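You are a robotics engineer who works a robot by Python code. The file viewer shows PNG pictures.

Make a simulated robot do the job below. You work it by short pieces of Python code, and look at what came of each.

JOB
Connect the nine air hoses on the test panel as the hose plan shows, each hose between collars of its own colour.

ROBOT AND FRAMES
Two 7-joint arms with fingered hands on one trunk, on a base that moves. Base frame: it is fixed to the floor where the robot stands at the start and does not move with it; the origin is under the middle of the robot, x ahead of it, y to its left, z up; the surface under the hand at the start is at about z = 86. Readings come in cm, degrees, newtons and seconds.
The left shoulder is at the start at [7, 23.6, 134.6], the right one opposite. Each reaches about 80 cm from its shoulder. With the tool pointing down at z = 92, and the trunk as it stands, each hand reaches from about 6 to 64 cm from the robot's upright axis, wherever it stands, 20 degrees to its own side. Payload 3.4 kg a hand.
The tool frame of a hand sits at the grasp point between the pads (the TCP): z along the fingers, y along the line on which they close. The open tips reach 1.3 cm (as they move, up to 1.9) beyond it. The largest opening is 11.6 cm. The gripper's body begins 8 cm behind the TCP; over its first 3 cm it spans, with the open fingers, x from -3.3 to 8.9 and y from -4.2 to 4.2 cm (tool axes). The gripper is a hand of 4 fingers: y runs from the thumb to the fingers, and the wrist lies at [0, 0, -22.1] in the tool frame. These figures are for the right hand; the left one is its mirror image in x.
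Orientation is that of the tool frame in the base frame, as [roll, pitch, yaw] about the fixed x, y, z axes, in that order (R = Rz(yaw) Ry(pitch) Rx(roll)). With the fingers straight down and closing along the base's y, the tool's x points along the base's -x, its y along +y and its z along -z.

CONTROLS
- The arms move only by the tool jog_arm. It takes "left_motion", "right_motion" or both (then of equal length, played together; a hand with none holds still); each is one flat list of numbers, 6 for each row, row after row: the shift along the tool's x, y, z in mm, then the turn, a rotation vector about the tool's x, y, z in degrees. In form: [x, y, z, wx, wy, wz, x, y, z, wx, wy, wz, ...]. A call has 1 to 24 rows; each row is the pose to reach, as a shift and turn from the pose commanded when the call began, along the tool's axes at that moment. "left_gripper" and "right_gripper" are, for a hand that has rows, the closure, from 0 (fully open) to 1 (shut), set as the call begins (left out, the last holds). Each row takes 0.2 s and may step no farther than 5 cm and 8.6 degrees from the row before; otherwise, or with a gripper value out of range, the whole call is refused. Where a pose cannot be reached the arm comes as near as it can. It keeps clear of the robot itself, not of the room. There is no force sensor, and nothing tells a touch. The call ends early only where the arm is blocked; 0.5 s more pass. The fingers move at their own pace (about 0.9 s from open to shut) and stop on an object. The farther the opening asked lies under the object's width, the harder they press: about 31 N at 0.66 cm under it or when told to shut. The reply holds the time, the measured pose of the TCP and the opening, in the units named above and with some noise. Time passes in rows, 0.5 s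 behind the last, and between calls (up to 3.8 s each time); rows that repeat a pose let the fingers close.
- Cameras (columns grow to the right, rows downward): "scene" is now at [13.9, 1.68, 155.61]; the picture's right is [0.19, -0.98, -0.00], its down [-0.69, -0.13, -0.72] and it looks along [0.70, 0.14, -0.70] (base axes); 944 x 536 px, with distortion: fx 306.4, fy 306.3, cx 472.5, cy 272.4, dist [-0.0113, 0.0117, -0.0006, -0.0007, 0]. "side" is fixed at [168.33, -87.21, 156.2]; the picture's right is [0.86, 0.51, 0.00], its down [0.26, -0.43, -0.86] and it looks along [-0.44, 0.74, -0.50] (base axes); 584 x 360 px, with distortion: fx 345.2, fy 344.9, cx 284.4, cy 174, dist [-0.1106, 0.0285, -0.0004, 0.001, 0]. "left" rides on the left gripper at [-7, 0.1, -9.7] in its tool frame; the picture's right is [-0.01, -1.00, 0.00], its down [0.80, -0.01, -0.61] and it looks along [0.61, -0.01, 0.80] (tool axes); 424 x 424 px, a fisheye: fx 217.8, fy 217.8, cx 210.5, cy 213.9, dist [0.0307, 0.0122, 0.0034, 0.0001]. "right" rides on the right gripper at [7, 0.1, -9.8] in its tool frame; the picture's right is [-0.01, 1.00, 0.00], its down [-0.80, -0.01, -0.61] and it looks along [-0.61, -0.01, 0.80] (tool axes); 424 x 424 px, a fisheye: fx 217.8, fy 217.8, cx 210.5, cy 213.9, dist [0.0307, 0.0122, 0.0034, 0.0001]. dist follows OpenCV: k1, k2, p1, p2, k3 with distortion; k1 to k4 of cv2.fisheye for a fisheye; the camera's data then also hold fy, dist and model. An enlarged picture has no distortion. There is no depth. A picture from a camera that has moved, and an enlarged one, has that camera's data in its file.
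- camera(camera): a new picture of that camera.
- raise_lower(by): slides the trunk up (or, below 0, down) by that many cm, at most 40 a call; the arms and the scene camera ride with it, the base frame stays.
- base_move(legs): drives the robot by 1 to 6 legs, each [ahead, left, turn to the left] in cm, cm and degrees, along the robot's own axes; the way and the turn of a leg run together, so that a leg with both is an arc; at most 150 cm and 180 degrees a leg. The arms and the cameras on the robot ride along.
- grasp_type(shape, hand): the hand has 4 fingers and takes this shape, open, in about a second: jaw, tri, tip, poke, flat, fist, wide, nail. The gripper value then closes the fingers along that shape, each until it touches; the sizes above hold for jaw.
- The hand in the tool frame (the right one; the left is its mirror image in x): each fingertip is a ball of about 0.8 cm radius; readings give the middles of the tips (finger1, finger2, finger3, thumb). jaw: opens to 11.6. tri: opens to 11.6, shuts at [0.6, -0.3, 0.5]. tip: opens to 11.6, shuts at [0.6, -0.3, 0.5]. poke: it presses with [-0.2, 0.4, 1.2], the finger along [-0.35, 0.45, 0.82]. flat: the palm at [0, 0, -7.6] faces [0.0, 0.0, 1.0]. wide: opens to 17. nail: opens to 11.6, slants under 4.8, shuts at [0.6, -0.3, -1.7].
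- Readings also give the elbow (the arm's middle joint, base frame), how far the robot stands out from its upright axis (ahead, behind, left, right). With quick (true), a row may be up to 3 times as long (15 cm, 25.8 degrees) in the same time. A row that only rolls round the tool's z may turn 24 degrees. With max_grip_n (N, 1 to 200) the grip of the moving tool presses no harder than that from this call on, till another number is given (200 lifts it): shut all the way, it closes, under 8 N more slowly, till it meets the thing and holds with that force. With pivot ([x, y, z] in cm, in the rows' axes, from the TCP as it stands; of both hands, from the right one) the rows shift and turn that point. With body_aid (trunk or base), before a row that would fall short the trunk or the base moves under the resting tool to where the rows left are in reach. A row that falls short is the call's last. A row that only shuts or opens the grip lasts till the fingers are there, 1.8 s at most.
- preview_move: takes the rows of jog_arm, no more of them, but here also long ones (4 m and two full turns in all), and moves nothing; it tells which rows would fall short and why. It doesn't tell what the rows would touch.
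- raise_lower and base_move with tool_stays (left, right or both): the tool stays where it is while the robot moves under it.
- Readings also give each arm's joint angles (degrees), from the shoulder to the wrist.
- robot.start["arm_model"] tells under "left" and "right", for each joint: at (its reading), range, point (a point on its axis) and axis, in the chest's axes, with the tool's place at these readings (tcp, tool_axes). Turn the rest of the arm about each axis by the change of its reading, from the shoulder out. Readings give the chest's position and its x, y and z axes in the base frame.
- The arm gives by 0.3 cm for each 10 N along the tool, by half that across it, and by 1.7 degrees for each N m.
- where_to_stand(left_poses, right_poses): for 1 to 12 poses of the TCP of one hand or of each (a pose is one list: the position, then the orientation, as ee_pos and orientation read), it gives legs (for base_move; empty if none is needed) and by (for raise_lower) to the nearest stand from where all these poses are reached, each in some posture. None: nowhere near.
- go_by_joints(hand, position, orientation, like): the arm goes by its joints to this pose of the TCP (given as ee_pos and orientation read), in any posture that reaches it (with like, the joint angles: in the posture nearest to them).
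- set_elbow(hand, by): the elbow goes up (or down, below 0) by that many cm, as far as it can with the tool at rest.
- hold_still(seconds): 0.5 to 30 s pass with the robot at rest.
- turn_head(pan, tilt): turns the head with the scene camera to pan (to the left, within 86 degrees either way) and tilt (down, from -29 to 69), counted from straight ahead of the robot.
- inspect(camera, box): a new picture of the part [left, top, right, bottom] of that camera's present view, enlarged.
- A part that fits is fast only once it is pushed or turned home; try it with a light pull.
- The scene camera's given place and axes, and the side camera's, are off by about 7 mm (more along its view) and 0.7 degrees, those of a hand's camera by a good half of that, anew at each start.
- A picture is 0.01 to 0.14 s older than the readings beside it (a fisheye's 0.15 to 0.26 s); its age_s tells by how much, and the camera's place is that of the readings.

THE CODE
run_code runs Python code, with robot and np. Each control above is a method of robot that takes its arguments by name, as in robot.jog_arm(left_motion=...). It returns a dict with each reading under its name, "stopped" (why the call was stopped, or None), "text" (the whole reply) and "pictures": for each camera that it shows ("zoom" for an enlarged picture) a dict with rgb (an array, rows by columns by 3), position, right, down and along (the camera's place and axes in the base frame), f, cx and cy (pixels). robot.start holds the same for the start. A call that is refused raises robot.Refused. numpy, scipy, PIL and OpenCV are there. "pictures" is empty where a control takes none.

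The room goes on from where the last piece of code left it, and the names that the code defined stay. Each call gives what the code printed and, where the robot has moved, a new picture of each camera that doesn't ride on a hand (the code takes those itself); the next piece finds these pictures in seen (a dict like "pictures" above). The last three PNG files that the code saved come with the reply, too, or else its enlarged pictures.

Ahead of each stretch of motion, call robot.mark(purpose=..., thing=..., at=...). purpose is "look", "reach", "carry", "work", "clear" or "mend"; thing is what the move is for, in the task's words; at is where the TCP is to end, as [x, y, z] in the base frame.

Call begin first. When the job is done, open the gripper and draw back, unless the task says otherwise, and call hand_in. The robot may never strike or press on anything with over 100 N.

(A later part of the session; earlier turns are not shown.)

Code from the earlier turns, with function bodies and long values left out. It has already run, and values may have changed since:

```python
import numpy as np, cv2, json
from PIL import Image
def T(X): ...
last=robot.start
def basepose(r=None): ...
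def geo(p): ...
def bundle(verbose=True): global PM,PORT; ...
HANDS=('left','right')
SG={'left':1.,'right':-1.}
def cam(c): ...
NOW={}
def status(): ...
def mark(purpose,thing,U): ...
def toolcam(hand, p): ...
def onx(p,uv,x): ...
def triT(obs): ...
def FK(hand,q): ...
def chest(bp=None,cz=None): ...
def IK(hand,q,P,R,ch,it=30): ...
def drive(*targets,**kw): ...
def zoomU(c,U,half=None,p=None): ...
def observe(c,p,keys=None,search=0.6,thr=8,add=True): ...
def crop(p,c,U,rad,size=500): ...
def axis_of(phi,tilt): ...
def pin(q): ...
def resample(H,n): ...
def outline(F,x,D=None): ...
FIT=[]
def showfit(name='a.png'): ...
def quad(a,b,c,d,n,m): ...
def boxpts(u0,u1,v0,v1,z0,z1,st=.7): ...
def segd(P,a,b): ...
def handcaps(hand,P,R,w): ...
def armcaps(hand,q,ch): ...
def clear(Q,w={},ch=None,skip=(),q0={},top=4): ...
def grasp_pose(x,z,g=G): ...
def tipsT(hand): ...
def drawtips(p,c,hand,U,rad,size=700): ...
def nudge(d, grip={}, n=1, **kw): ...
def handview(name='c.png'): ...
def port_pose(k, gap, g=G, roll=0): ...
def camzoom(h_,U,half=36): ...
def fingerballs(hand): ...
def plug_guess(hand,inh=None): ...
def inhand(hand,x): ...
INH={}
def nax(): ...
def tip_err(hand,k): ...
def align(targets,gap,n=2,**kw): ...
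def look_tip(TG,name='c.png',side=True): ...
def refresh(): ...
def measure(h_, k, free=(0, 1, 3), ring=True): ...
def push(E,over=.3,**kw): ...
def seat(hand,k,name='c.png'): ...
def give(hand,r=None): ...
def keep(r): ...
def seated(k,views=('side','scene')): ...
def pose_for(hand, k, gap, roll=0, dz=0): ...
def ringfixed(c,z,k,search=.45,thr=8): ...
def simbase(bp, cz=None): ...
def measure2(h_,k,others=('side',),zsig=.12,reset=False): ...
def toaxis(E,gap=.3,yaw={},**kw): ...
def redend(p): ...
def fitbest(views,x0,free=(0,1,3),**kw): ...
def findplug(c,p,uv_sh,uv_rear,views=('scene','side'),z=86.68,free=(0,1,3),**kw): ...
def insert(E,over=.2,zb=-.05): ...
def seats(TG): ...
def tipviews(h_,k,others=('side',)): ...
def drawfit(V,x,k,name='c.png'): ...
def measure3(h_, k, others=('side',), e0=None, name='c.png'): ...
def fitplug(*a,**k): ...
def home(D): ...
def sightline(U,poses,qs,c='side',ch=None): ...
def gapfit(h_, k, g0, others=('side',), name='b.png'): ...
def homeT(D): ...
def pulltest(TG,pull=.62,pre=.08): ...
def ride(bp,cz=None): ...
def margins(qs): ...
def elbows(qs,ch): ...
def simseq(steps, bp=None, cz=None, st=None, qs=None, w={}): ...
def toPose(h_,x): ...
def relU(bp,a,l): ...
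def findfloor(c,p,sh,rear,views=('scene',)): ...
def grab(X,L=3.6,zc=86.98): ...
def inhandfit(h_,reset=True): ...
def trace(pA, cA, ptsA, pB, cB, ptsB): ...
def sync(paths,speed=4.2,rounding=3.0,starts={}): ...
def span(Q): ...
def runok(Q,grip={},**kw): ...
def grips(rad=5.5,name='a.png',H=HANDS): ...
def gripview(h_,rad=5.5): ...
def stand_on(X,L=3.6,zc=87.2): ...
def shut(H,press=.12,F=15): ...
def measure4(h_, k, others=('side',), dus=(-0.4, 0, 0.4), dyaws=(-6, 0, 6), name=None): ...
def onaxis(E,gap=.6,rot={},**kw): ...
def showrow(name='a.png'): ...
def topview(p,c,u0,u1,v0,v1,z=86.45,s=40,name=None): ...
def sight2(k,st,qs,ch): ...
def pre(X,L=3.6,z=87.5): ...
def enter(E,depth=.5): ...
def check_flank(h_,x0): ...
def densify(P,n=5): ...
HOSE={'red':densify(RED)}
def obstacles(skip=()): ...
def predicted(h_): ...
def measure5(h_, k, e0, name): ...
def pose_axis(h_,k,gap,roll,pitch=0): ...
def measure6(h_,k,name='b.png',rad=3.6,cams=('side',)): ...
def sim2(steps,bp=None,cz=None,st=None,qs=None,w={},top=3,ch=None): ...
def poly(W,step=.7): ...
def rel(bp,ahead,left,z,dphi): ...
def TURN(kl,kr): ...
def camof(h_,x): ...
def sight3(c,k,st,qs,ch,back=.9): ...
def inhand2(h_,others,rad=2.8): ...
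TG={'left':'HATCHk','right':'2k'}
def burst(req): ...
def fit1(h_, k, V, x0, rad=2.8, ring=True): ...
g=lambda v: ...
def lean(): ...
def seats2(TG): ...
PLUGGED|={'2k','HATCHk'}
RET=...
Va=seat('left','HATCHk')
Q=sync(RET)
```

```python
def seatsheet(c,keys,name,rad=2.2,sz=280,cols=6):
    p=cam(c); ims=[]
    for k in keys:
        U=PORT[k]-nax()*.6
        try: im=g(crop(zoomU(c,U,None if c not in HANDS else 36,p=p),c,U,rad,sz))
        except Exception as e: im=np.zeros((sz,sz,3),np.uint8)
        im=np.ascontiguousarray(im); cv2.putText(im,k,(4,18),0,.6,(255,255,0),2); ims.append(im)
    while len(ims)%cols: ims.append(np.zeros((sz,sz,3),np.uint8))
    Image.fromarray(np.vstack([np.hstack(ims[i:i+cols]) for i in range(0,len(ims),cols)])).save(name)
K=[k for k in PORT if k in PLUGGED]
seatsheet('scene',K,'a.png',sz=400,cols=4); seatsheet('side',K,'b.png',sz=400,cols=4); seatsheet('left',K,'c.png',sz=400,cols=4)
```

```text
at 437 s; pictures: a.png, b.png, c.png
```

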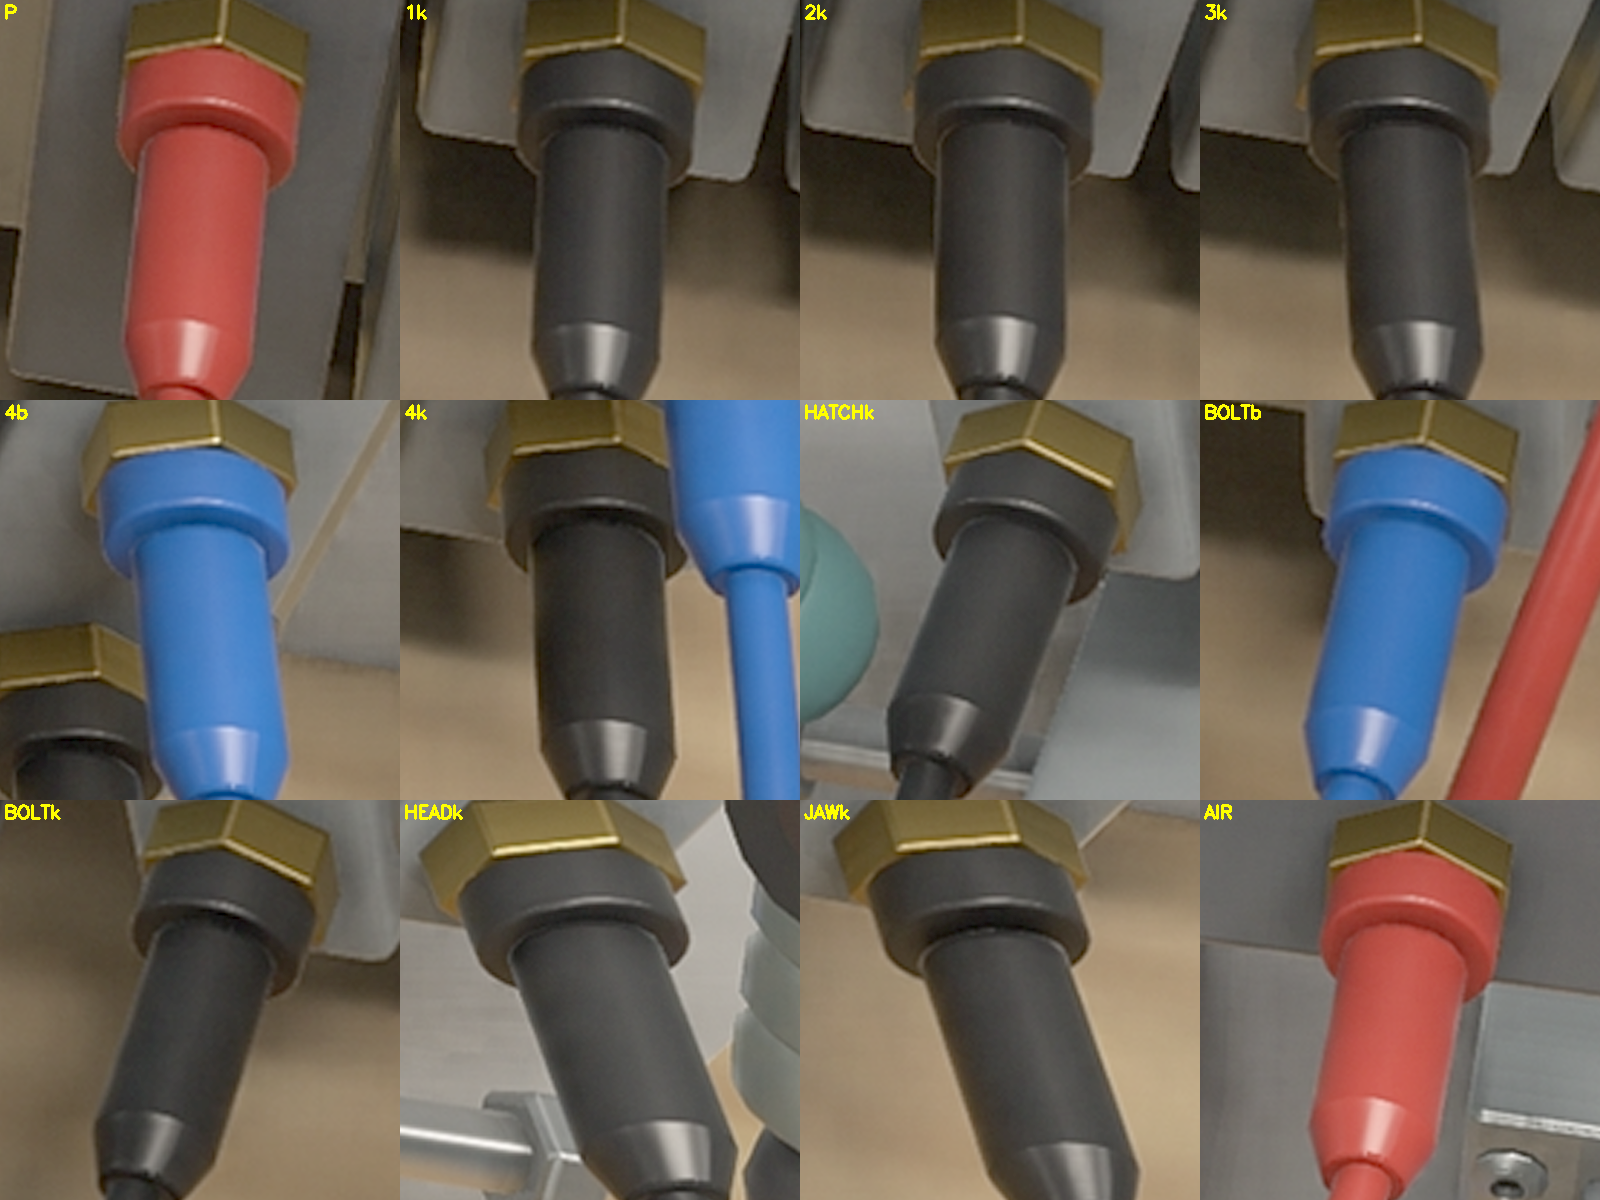

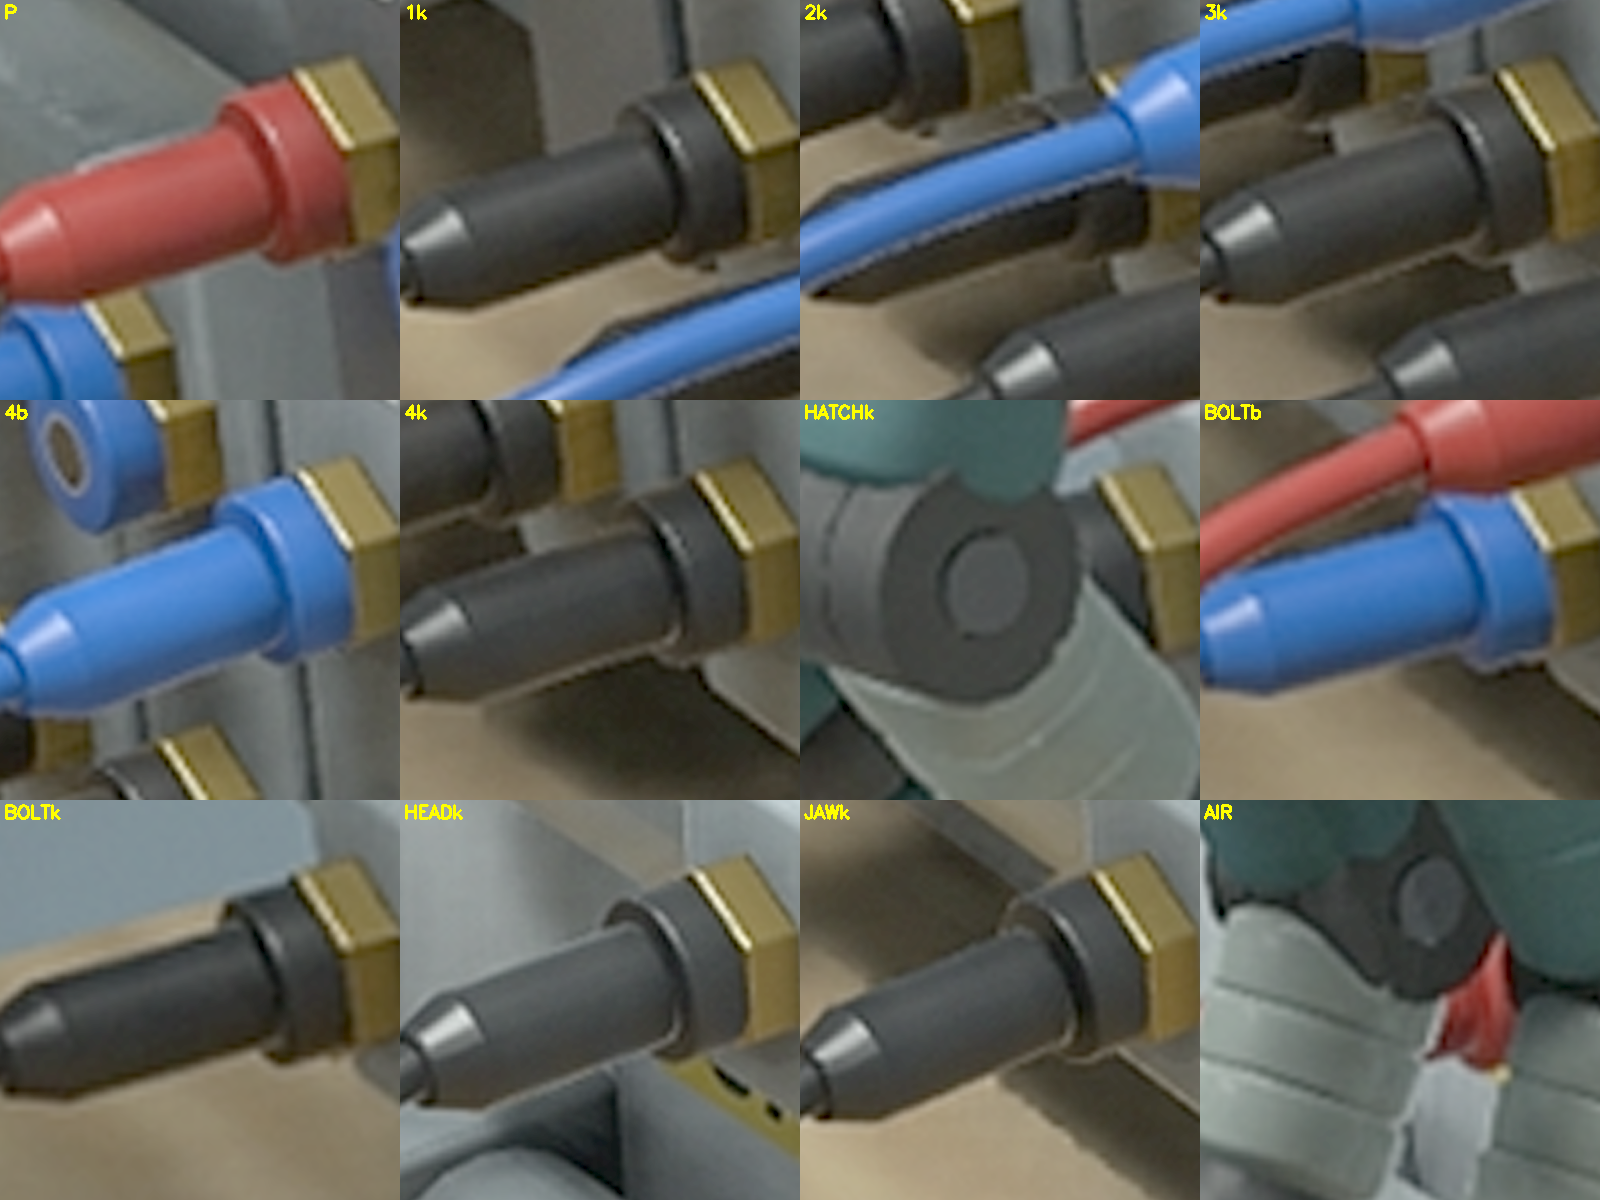

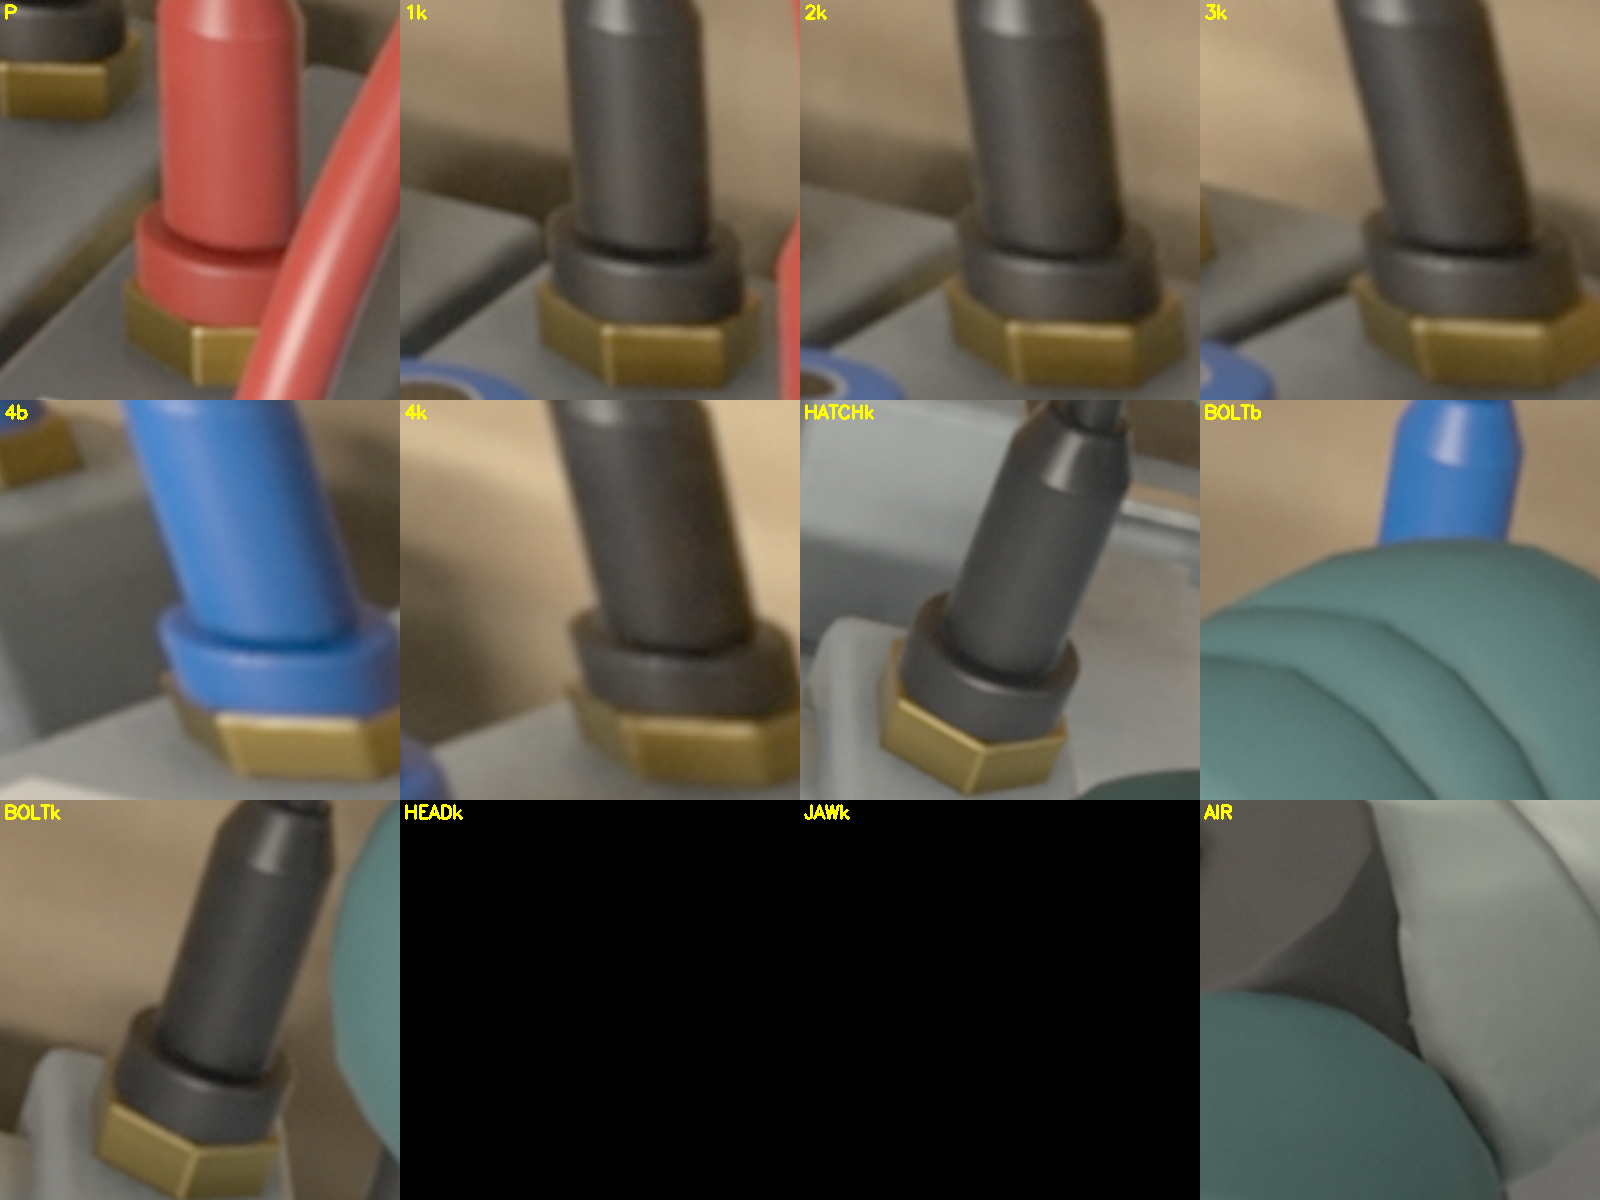

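```python
FIT.clear(); pS=cam('side')
b1f=findplug('side',pS,(317,202),(309,207),views=('side',)); b1n=findplug('side',pS,(164,286),(175,281),views=('side',))
b2f=findplug('side',pS,(331,213),(323,217),views=('side',)); b2n=findplug('side',pS,(168,298),(179,292),views=('side',)); showrow()
mark('reach','blue hose for valve 1 and JAW',[119,44,88.5])
r=drive((93,-26.5,68),(118,-24,46)); print(r['stopped']); status()
```

```text
[117.75  46.37  86.68  93.05   0.  ] 0.44
[121.14 -11.57  86.68 273.48   0.  ] 0.51
[125.71  45.51  86.68  86.03   0.  ] 0.19
[125.3  -12.15  86.68 271.12   0.  ] 0.48
None
left [136.93  14.28 119.91  60.2    0.08  -0.01] w 2.48 elb [108.22  23.48 139.9 ] q [109.5, 45.2, -94.2, 114.1, 106.3, -93.2, -6.2]
right [163.36 -18.77 117.51 329.87   0.    -0.07] w 2.04 elb [163.82 -48.65 133.11] q [86.4, 77.9, -71.7, 128.9, 98.8, -101.9, 36.9]
base [117.9  -24.33  45.3 ] chest z 132.86 t 441.0
at 441 s; pictures: scene, side, a.png
```

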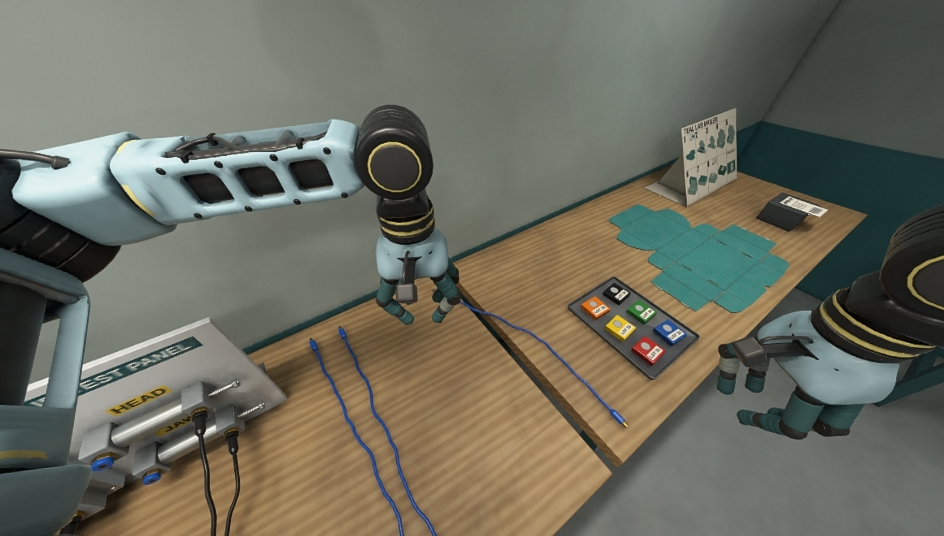

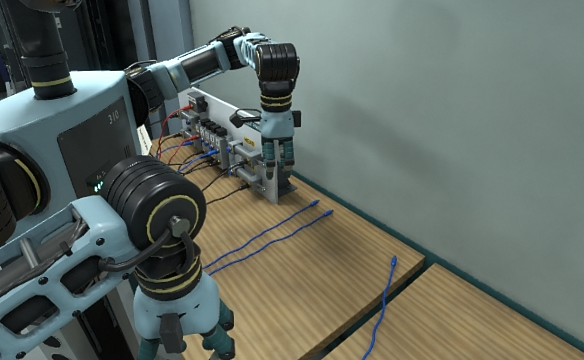

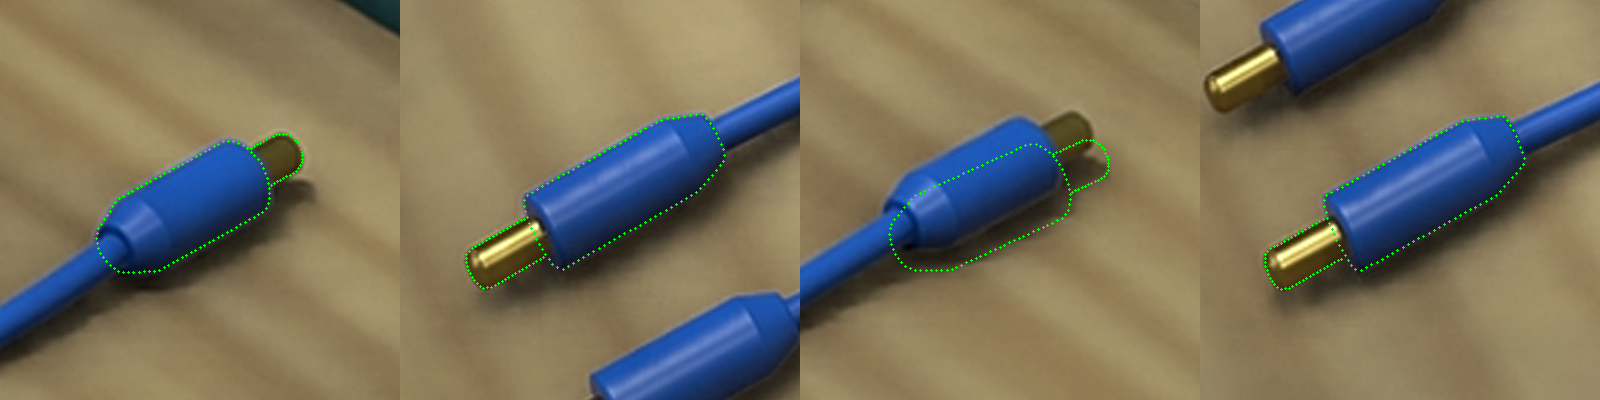

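```python
FIT.clear(); ps=cam('scene')
f1=findplug('scene',ps,(312,341),(316,351),views=('scene',)); f2=findplug('scene',ps,(341,329),(346,339),views=('scene',)); showrow()
bp=basepose()
for h_ in HANDS: INH[h_]=(np.array([SG[h_]*3.65,.15,.85]),np.array([SG[h_],0,.05]))
def TURNR(kl,kr,zl=104,zr=103):
    a,b=pose_axis('left',kl,.9,0,-1),pose_axis('right',kr,.9,0,-1)
    return {'left':[[a[0]-.5,19.5,zl+3,165],[a[0]-.5,20.3,zl,125],[a[0],21.3,a[2]+2,96],a],'right':[[b[0]+19,18,zr+4.5,12],[b[0]+7,19,zr+1.5,52],[b[0]+.3,21,b[2]+3,86],b]}
for xf,xn in ((f1,b1n),(f2,b2n)):
    print('=====')
    PICK={'left':[[xf[0]+3,33,105,82],grasp_pose(xf,88.6,1.7)],'right':[[xn[0]+9,-9,103,287],grasp_pose(xn,88.6,1.7)]}
    st,qs,ch=sim2([PICK,{'left':[grasp_pose(xf,87.2,1.7)],'right':[grasp_pose(xn,87.2,1.7)]}],w={'left':2.4,'right':2.4})
    gl,gr=grasp_pose(xf,92,1.7),grasp_pose(xn,92,1.7)
    LIFT={'left':[gl+[.3,-2,0,2],[gl[0]+7,31,102,112],rel(bp,43.5,17,110,90)],'right':[gr+[.3,.4,0,2],[gr[0]+22,-11,101,294],rel(bp,41.5,-31,109,-90)]}
    s2,q2,c2=sim2([LIFT,('ride',(86,-24,90)),TURNR('1b','JAWb')],st=st,qs=dict(qs),w={'left':1.1,'right':1.1},top=6)
    print(sight3('side','1b',s2,q2,c2),sight3('side','JAWb',s2,q2,c2),sight3('scene','1b',s2,q2,c2),sight3('left','JAWb',s2,q2,c2))
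```

```text
[117.5   46.3   86.68  93.47   0.  ] 0.42
[124.8   45.81  86.68  89.88   0.  ] 0.4
=====
left/fore/plate -1.3@15; left/link/plate 3.2@12; left/link/foot 3.4@15; left/upper/sign 17.7@15; left/elbow/sign 21.5@15; both// 15.4@11 | n 16
    span max 50.8
    {'left': ([75, 59, -113, 64, 100, -55, -39], 'min 34@j3'), 'right': ([53, -7, -114, 103, 50, -84, 163], 'min 9@j7')} {'left': array([101.,  24., 128.]), 'right': array([150., -17., 116.])}
left/fore/plate -1.9@0; left/link/foot 3.4@0; left/tip/foot 3.6@0; left/upper/sign 17.6@0; left/elbow/sign 21.3@0; both// 18.5@0 | n 1
    span max 50.8
    {'left': ([73, 57, -113, 61, 101, -54, -40], 'min 34@j3'), 'right': ([52, -8, -115, 101, 49, -82, 162], 'min 9@j7')} {'left': array([102.,  24., 127.]), 'right': array([149., -17., 115.])}
left/fore/plate -1.3@0; left/link/plate 3.8@1; left/link/foot 4.0@0; left/tip/plate 4.0@1; left/tip/foot 4.2@0; left/wrist/plate 5.0@1; left/upper/sign 17.7@0; left/elbow/sign 21.5@0; both// 15.5@1 | n 16
    span max 50.1
    {'left': ([101, 48, -104, 111, 95, -82, 62], 'min 32@j4'), 'right': ([93, 74, -97, 116, 89, -86, 42], 'min 28@j4')} {'left': array([107.,  24., 136.]), 'right': array([165., -47., 133.])}
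('ride', (86, -24, 90)) {'left': array([ 69. ,  19.5, 110. , 180. ,   0. ,   0. ]), 'right': array([117. ,  17.5, 109. ,   0. ,  -0. ,   0. ])}
left/tip/P 0.9@14; left/tip/red 1.4@14; left/link/P 1.9@14; left/link/red 2.7@14; left/tip/1b 3.0@14; right/tip/JAWb 3.0@14; left/cam/sign 5.7@11; left/link/sign 6.7@0; both// 11.1@13 | n 15
    span max 46.7
    {'left': ([90, 44, -111, 102, 83, -68, -30], 'min 35@j3'), 'right': ([77, 17, -105, 82, 78, -69, -21], 'min 39@j2')} {'left': array([ 45.,   4., 132.]), 'right': array([115.,   9., 126.])}
('side', '1b', None, [('relbow', -0.7), ('llink', 0.1), ('ltip', 0.4), ('rupper', 0.7)]) ('side', 'JAWb', None, [('rlink', -0.7), ('rtip', -0.4), ('caps', 3.0), ('HEADk', 4.3)]) ('scene', '1b', None, [('lpalm', -0.9), ('llink', 0.4), ('ltip', 1.5), ('lflange', 1.8)]) ('left', 'JAWb', array([-179.,   -2.]), [('rlink', -0.8), ('rtip', -0.5), ('b4', 0.8), ('llink', 1.6)])
=====
left/fore/plate 2.8@14; left/elbow/plate 9.0@14; left/link/plate 9.9@13; left/upper/sign 18.4@14; left/elbow/sign 22.9@14; both// 18.9@11 | n 15
    span max 50.8
    {'left': ([73, 48, -108, 56, 99, -58, -39], 'min 38@j3'), 'right': ([52, 2, -111, 109, 47, -85, 161], 'min 11@j7')} {'left': array([106.,  24., 126.]), 'right': array([153., -20., 115.])}
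left/fore/plate 2.6@0; left/elbow/plate 8.6@0; left/link/plate 10.0@0; left/upper/sign 18.3@0; left/elbow/sign 22.7@0; both// 21.1@0 | n 1
    span max 50.8
    {'left': ([71, 46, -108, 53, 99, -57, -40], 'min 38@j3'), 'right': ([51, 2, -112, 107, 46, -83, 160], 'min 11@j7')} {'left': array([107.,  24., 125.]), 'right': array([153., -20., 115.])}
left/fore/plate 2.8@0; left/elbow/plate 9.2@0; left/link/plate 10.3@1; left/tip/plate 10.5@1; left/upper/plate 10.7@0; left/link/foot 11.1@0; left/upper/sign 18.4@0; left/elbow/sign 22.9@0; both// 18.5@1 | n 15
    span max 50.0
    {'left': ([101, 48, -104, 111, 95, -82, 62], 'min 32@j4'), 'right': ([90, 74, -94, 116, 89, -87, 42], 'min 27@j6')} {'left': array([107.,  24., 136.]), 'right': array([165., -47., 133.])}
('ride', (86, -24, 90)) {'left': array([ 69. ,  19.5, 110. , 180. ,   0. ,   0. ]), 'right': array([117. ,  17.5, 109. ,   0. ,  -0. ,   0. ])}
left/tip/P 0.9@14; left/tip/red 1.4@14; left/link/P 1.9@14; left/link/red 2.7@14; left/tip/1b 3.0@14; right/tip/JAWb 3.0@14; left/cam/sign 5.7@11; left/link/sign 6.7@0; both// 11.1@13 | n 15
    span max 46.7
    {'left': ([89, 44, -111, 102, 83, -68, -30], 'min 36@j3'), 'right': ([76, 17, -104, 82, 77, -70, -21], 'min 40@j2')} {'left': array([ 45.,   4., 132.]), 'right': array([115.,   9., 126.])}
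('side', '1b', None, [('relbow', -1.2), ('llink', 0.1), ('rupper', 0.2), ('ltip', 0.4)]) ('side', 'JAWb', None, [('rlink', -0.7), ('rtip', -0.4), ('caps', 3.0), ('HEADk', 4.3)]) ('scene', '1b', None, [('lpalm', -0.9), ('llink', 0.4), ('ltip', 1.5), ('lflange', 1.8)]) ('left', 'JAWb', array([-179.,   -2.]), [('rlink', -0.8), ('rtip', -0.5), ('b4', 0.8), ('llink', 1.6)])
at 441 s; pictures: a.png
```

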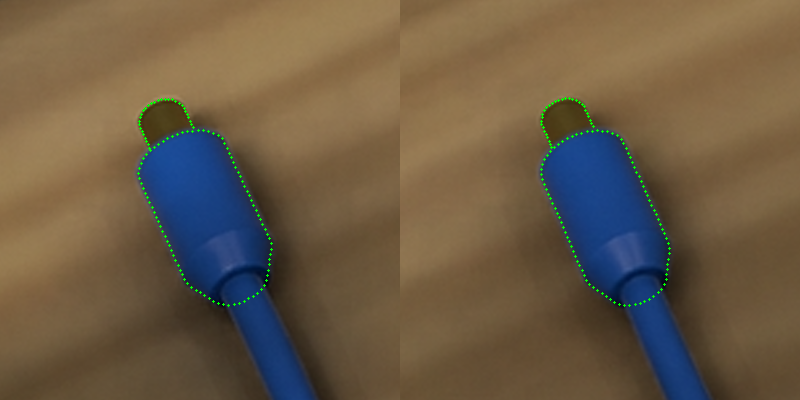

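```python
xn=b2n.copy(); xn[:2]+=[-.15,.1]
PICK={'left':[[129,33,105,82],grasp_pose(xf,88.6,1.7)],'right':[[xn[0]+9,-9,103,287],grasp_pose(xn,88.6,1.7)]}
mark('reach','plugs of the blue hose for valve 1 and JAW',PICK['left'][-1])
Q=sync(PICK); clear(Q,{'left':2.4,'right':2.4}); runok(Q,{'left':.78,'right':.79})
```

```text
left/fore/plate 2.8@14; left/elbow/plate 9.0@14; left/link/plate 10.0@14; left/tip/plate 10.2@14; left/upper/sign 18.4@14; left/elbow/sign 22.9@14; both// 18.8@11 | n 15
{"left joints allow a turn about the tool's z of": [130.0, -210.0], "right joints allow a turn about the tool's z of": [70.0, -350.0]}
None
left [124.95  42.08  88.76  89.39  -0.06   0.12] w 2.62 elb [105.41  23.81 126.35] q [73.7, 50.2, -107.4, 59.0, 96.5, -59.0, -36.8]
right [125.05  -8.5   88.54 271.14   0.14   0.14] w 2.58 elb [152.79 -20.03 115.13] q [52.3, 1.6, -111.3, 109.7, 47.1, -85.6, 161.2]
base [117.9  -24.33  45.3 ] chest z 132.66 t 445.2
[[-1.88, 1.97, 0.5], [1.92, 2.02, 0.48], [1.87, -2.04, 0.5], [-1.79, -2.09, 0.42]] [[1.91, 1.99, 0.41], [-1.77, 1.97, 0.47], [-1.87, -2.03, 0.44], [1.91, -1.99, 0.36]]
at 445 s; pictures: scene, side
```

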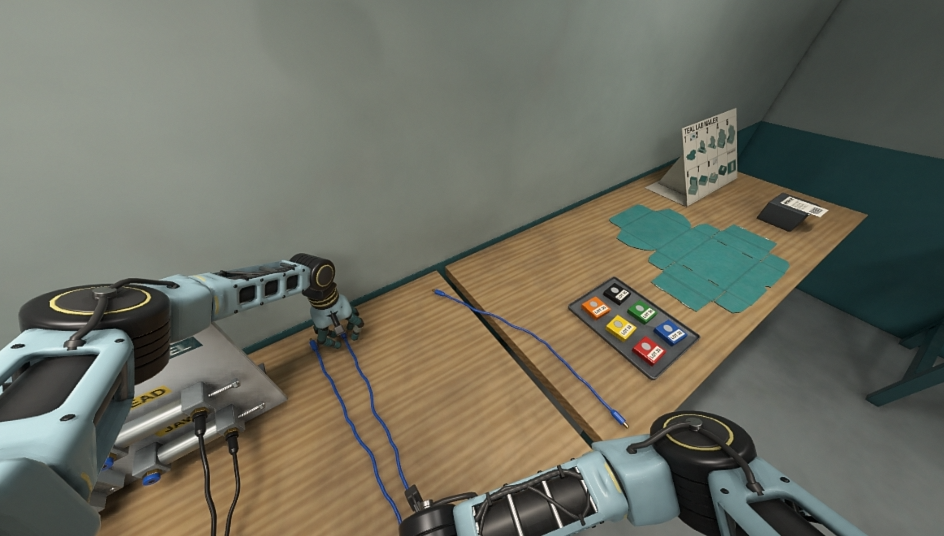

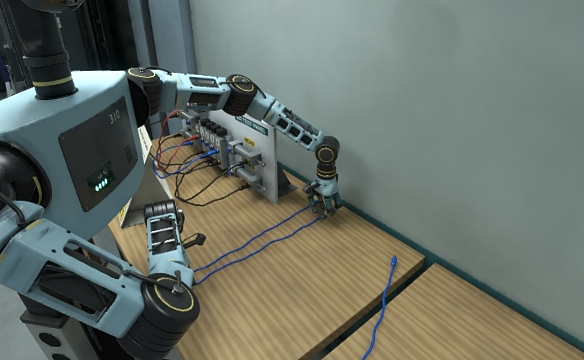

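```python
FIT.clear(); X={'left':check_flank('left',xf),'right':check_flank('right',xn)}; showrow()
Q=sync({'left':[grasp_pose(X['left'],87.1,1.7)]}); clear(Q,{'left':2.4})
```

```text
left plug [125.02  45.65  86.68  89.31   0.  ] 0.35 in hand [3.56 0.04 2.05] yaw -0.1
right plug [125.08 -12.18  86.68 270.56   0.  ] 0.41 in hand [-3.64 -0.09  1.82] yaw -0.6
left/fore/plate 2.5@0; left/elbow/plate 8.4@0; left/upper/plate 9.9@0; left/link/plate 10.1@0; left/upper/sign 18.1@0; left/elbow/sign 22.5@0; both// 19.7@0 | n 1
at 445 s; pictures: a.png
```

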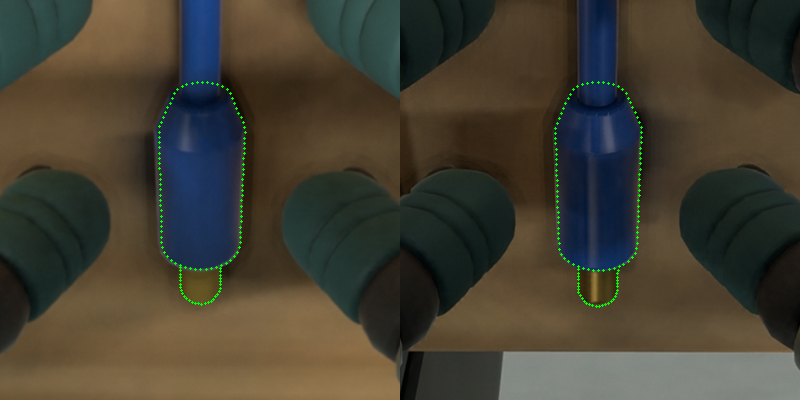

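```python
def frontgap(h_):
    t=np.array(last[h_+'_fingertips']); f=t[t[:,0]*SG[h_]>0]; return abs(f[0,1]-f[1,1])
bp=basepose(); gl,gr=grasp_pose(X['left'],92,1.7),grasp_pose(X['right'],92,1.7)
LIFT={'left':[gl+[.6,-2,0,2],[gl[0]+7,31,102,112],rel(bp,43.5,17,110,90)],'right':[gr+[.3,.4,0,2],[gr[0]+22,-11,101,294],rel(bp,41.5,-31,109,-90)]}
pre(X); grab(X); print(frontgap('left'),frontgap('right'))
if min(frontgap('left'),frontgap('right'))>2.0:
    mark('carry','blue hose for valve 1 and JAW',[68.2,22,98.5])
    Q=sync(LIFT); span(Q); runok(Q,{'left':1,'right':1},max_grip_n=10)
grips()
```

```text
left [124.79  42.05  87.29  89.59   0.29   0.31] [[-1.9, 0.87, 0.12], [1.95, 1.19, 0.23], [1.98, -1.22, 0.4], [-1.79, -0.79, 0.33]] 1.05
right [124.77  -8.7   87.25 270.66   0.17  -0.01] [[1.86, 0.71, 0.24], [-1.89, 1.3, 0.38], [-1.91, -1.06, 0.38], [1.84, -0.85, 0.35]] 1.12
2.41 2.3600000000000003
span [50.  48.4 47.2 46.4 45.7 45.2 44.8 44.6 44.7 44.9 45.4 46.1 47.  47.7 48.1]
{"left joints allow a turn about the tool's z of": [230.0, -110.0], "right joints allow a turn about the tool's z of": [130.0, -210.0]}
None
left [136.22  18.65 109.69 135.22  -0.61   0.02] w 0.71 elb [106.19  24.57 135.89] q [100.7, 50.3, -103.6, 113.2, 94.5, -81.9, 62.0]
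right [169.21 -16.78 108.68 315.09  -0.07   0.19] w 0.95 elb [164.6  -47.38 132.08] q [84.8, 74.6, -87.7, 116.8, 87.3, -87.9, 42.1]
base [117.9  -24.33  45.3 ] chest z 132.92 t 452.0
[[-1.92, 0.93, 0.3], [1.92, 1.15, 0.42], [1.98, -1.22, 0.4], [-1.8, -0.73, 0.39]] [[1.96, 0.83, 0.37], [-1.89, 1.3, 0.38], [-1.91, -1.06, 0.38], [1.84, -0.85, 0.35]]
at 452 s; pictures: scene, side, a.png
```

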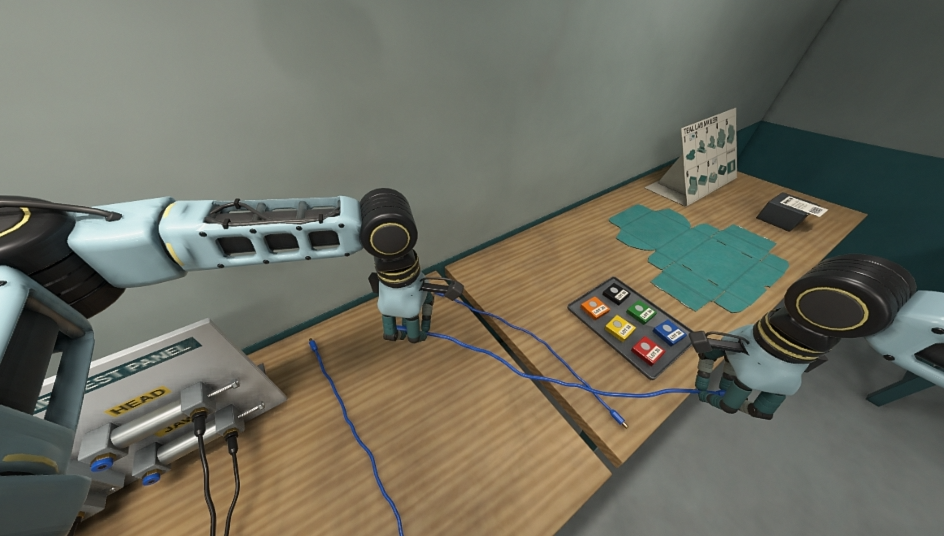

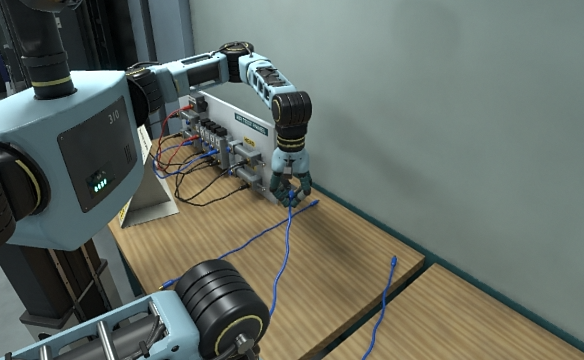

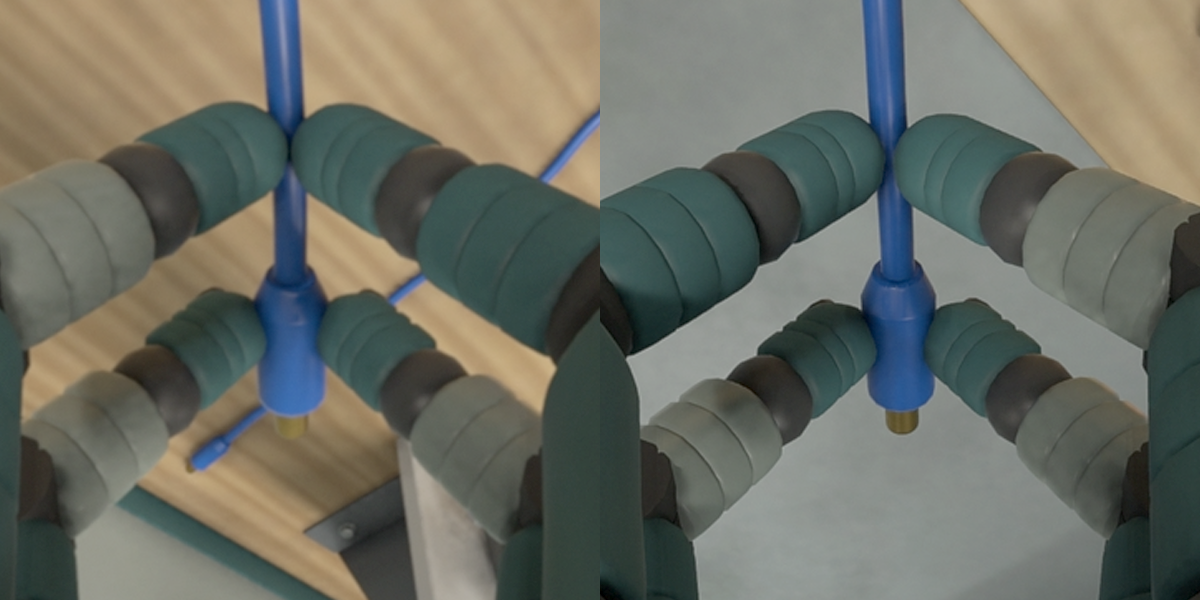

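```python
r=drive((101,-26,68),(86,-24,90)); print(r['stopped']); status(); print(frontgap('left'),frontgap('right'))
```

```text
None
left [ 68.81  19.9  109.79 179.76  -0.2    0.09] w 0.7 elb [ 43.05   2.9  135.53] q [100.7, 50.3, -103.6, 113.1, 94.4, -82.0, 62.0]
right [117.3   17.63 108.55 359.59  -0.41   0.09] w 0.95 elb [134.89  -7.58 131.81] q [84.8, 74.6, -87.7, 116.7, 87.5, -87.9, 42.0]
base [ 85.15 -23.87  89.5 ] chest z 132.82 t 454.9
2.37 2.31
at 455 s; pictures: scene, side
```

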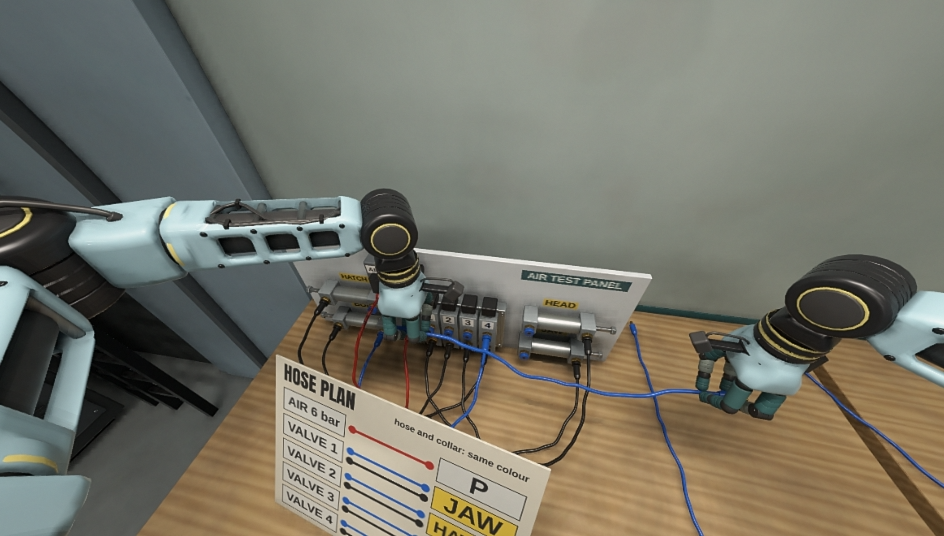

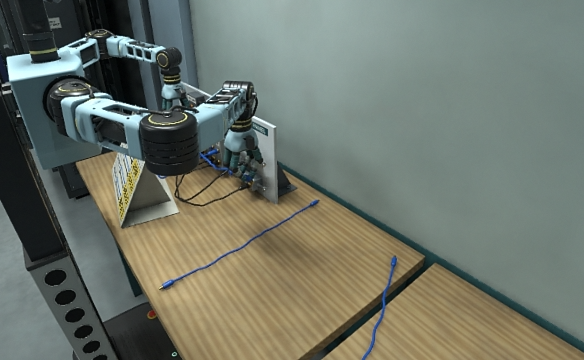

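```python
def inhand3(h_,V,rad=2.8):
    P,R=NOW[h_+'c']; x0=plug_guess(h_,INH[h_]); x0[:3]+=P-NOW[h_][0]
    x,s=fitbest(V[:1],x0,occl=fingerballs(h_)); FIT.pop(); best=None; d=T(V[0][1]['position'])-x[:3]; d/=d[2]
    for dz in (-.3,-.1,.1,.3):
        for dt in (-6,0,5):
            y,sc=fitplug(V,x+np.r_[d*dz,0,dt],free=(0,1,2,3,4),occl=fingerballs(h_),sigmas=(.04,.02),rad=rad,prior=(x.copy(),np.array([1,1,.5,4,8.])))
            if best is None or sc>best[1]: best=(y,sc,FIT[-1])
            FIT.pop()
    x,sc,im=best; FIT.append(im); out=(R.T@(x[:3]-P),R.T@axis_of(*x[3:])); print(h_,[v[0] for v in V],out,sc); return out
def inhand_all(extra={'right':'side'}):
    req=[]
    for h_ in HANDS:
        x0=plug_guess(h_,INH[h_]); req.append((h_,x0[:3]-axis_of(*x0[3:]),46))
    for h_,c in extra.items(): req.append((c,plug_guess(h_,INH[h_])[:3],None))
    Z=burst(req); FIT.clear(); out={}
    for i,h_ in enumerate(HANDS):
        V=[(h_,Z[i])]+[(c,Z[2+j]) for j,(hh,c) in enumerate(extra.items()) if hh==h_]; out[h_]=inhand3(h_,V)
    showrow(); return out
II=inhand_all()
```

```text
left ['left'] (array([3.6 , 0.05, 0.67]), array([ 1.  , -0.01,  0.05])) 0.34
right ['right', 'side'] (array([-3.17,  0.04,  0.8 ]), array([-1.  ,  0.02,  0.08])) 0.28
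at 456 s; pictures: a.png
```

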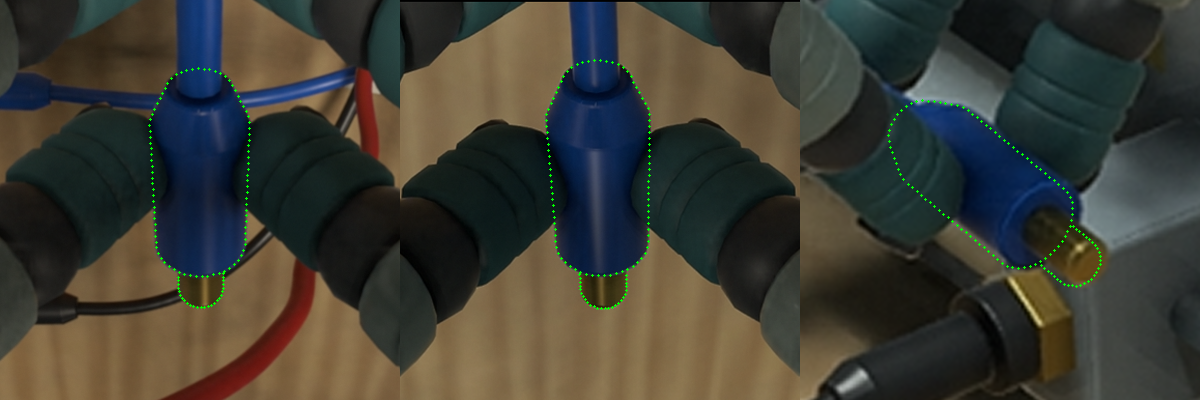

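```python
INH['left']=(np.array([3.68,.05,.77]),II['left'][1]); INH['right']=II['right']; TG={'left':'1b','right':'JAWb'}
PT=TURNR('1b','JAWb'); print(PT['left'][-1],PT['right'][-1])
Q=sync(PT); span(Q); clear(Q,{'left':1.0,'right':1.0},top=6)
mark('carry','blue hose plugs to valve 1 and JAW',PT['right'][-1]); runok(Q)
```

```text
[68.14 21.86 98.48 89.75  1.84  0.  ] [89.43 23.03 92.59 89.    3.81  0.  ]
span [47.1 44.3 41.  38.5 36.4 34.2 32.  29.9 28.  26.5 25.1 23.7 22.4 22.1 22.1]
left/tip/P 1.0@14; left/tip/red 1.4@14; left/link/P 1.8@14; right/tip/JAWb 2.5@14; left/link/red 2.6@14; right/link/4b 2.9@13; left/cam/sign 5.8@11; left/link/sign 7.1@0; both// 10.9@13 | n 15
{"left joints allow a turn about the tool's z of": [140.0, -200.0], "right joints allow a turn about the tool's z of": [230.0, -150.0]}
None
left [67.82 21.72 98.45 89.95  1.92 -0.09] w 0.68 elb [ 44.27   4.16 131.43] q [88.9, 46.2, -110.3, 105.5, 81.4, -68.9, -28.2]
right [89.14 22.98 92.65 89.05  3.77 -0.31] w 0.94 elb [115.44   8.17 124.46] q [72.6, 17.8, -100.1, 83.7, 70.5, -72.2, -18.6]
base [ 85.13 -23.86  89.5 ] chest z 132.93 t 459.9
[[-1.92, 0.93, 0.3], [1.92, 1.15, 0.42], [1.98, -1.22, 0.4], [-1.8, -0.73, 0.39]] [[1.94, 0.72, 0.17], [-1.94, 1.25, 0.35], [-1.91, -1.06, 0.38], [1.88, -1.0, 0.35]]
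at 460 s; pictures: scene, side
```

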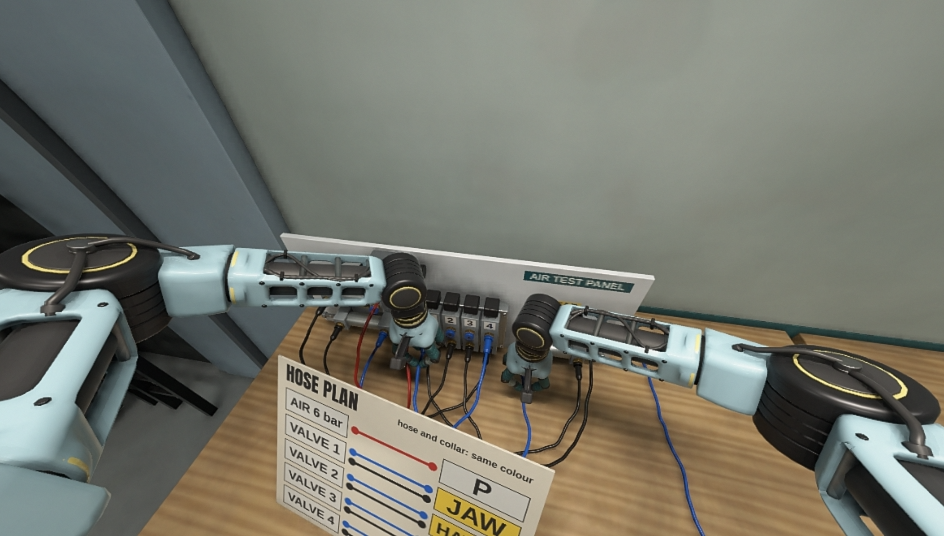

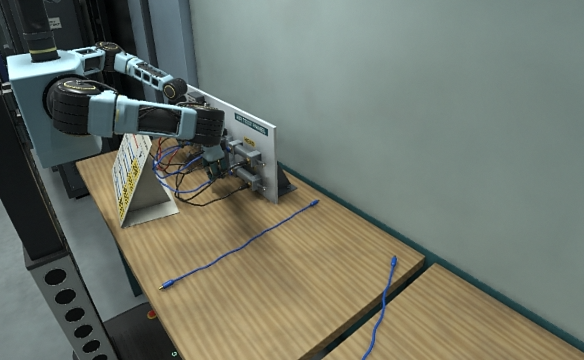

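```python
def fit0(h_,k,z,dus=(-.3,0,.3),dyaws=(-5,0,5)):
    # hand camera only, the plug's height in the hand kept as known
    P,R=NOW[h_+'c']; s,a=INH[h_]; a=R@a; x0=np.r_[P+R@s,np.degrees(np.arctan2(a[1],a[0])),np.degrees(np.arcsin(a[2]))]
    z,off0=ringfixed(h_,z,k); off=np.zeros(3) if off0 is None else off0
    x0[:3]-=off; balls=[(X_+(P-NOW[h_][0])-off,r*.9) for X_,r in fingerballs(h_)]; best=None
    for du in dus:
        for dy in dyaws:
            x,sc=fitplug([(h_,z)],x0+[du,0,0,dy,0],free=(0,1,3),occl=balls,sigmas=(.08,.04,.02),rad=2.8); im=FIT.pop()
            if best is None or sc>best[1]: best=(x,sc,im)
    x,sc,im=best; FIT.append(im); e=x[:3]+1.2*axis_of(*x[3:])-PORT[k]
    print(h_,k,'err',e,'ang',x[3:],'sc',sc,'ring',off0,'inhand',R.T@(x[:3]-(P-off))); return e,x,z
def look2(TG,others={}):
    req=[(h_,PORT[k]-nax()*1.8,48) for h_,k in TG.items()]+[(c,PORT[k]-nax()*.9,36 if c in HANDS else None) for c,k in others]
    Z=burst(req); FIT.clear(); E={}; XX={}
    for i,(h_,k) in enumerate(TG.items()): E[h_],XX[k],_=fit0(h_,k,Z[i])
    showrow(); ims=[]
    for j,(c,k) in enumerate(others):
        z=Z[len(TG)+j]
        if c in HANDS: z,o=ringfixed(c,z,k,.35); print(c,'ring',o)
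        drawfit([(c,crop(z,c,PORT[k]-nax()*.8,2.2,550))],XX[k],k,'b.png'); ims.append(np.array(Image.open('b.png')))
    if ims: Image.fromarray(np.hstack(ims)).save('b.png')
    return E,XX,Z
E,XX,Z=look2(TG,[('side','1b'),('side','JAWb'),('left','JAWb')])
```

```text
left 1b err [-0.35 -1.18 -0.07] ang [90.5  -0.99] sc 0.29 ring [ 0.1  -0.01 -0.  ] inhand [3.51 0.2  0.76]
right JAWb err [-0.23 -0.67 -0.07] ang [90.33 -1.08] sc 0.31 ring [-0.05  0.08  0.09] inhand [-3.42  0.01  0.82]
left ring None
at 460 s; pictures: a.png, b.png
```

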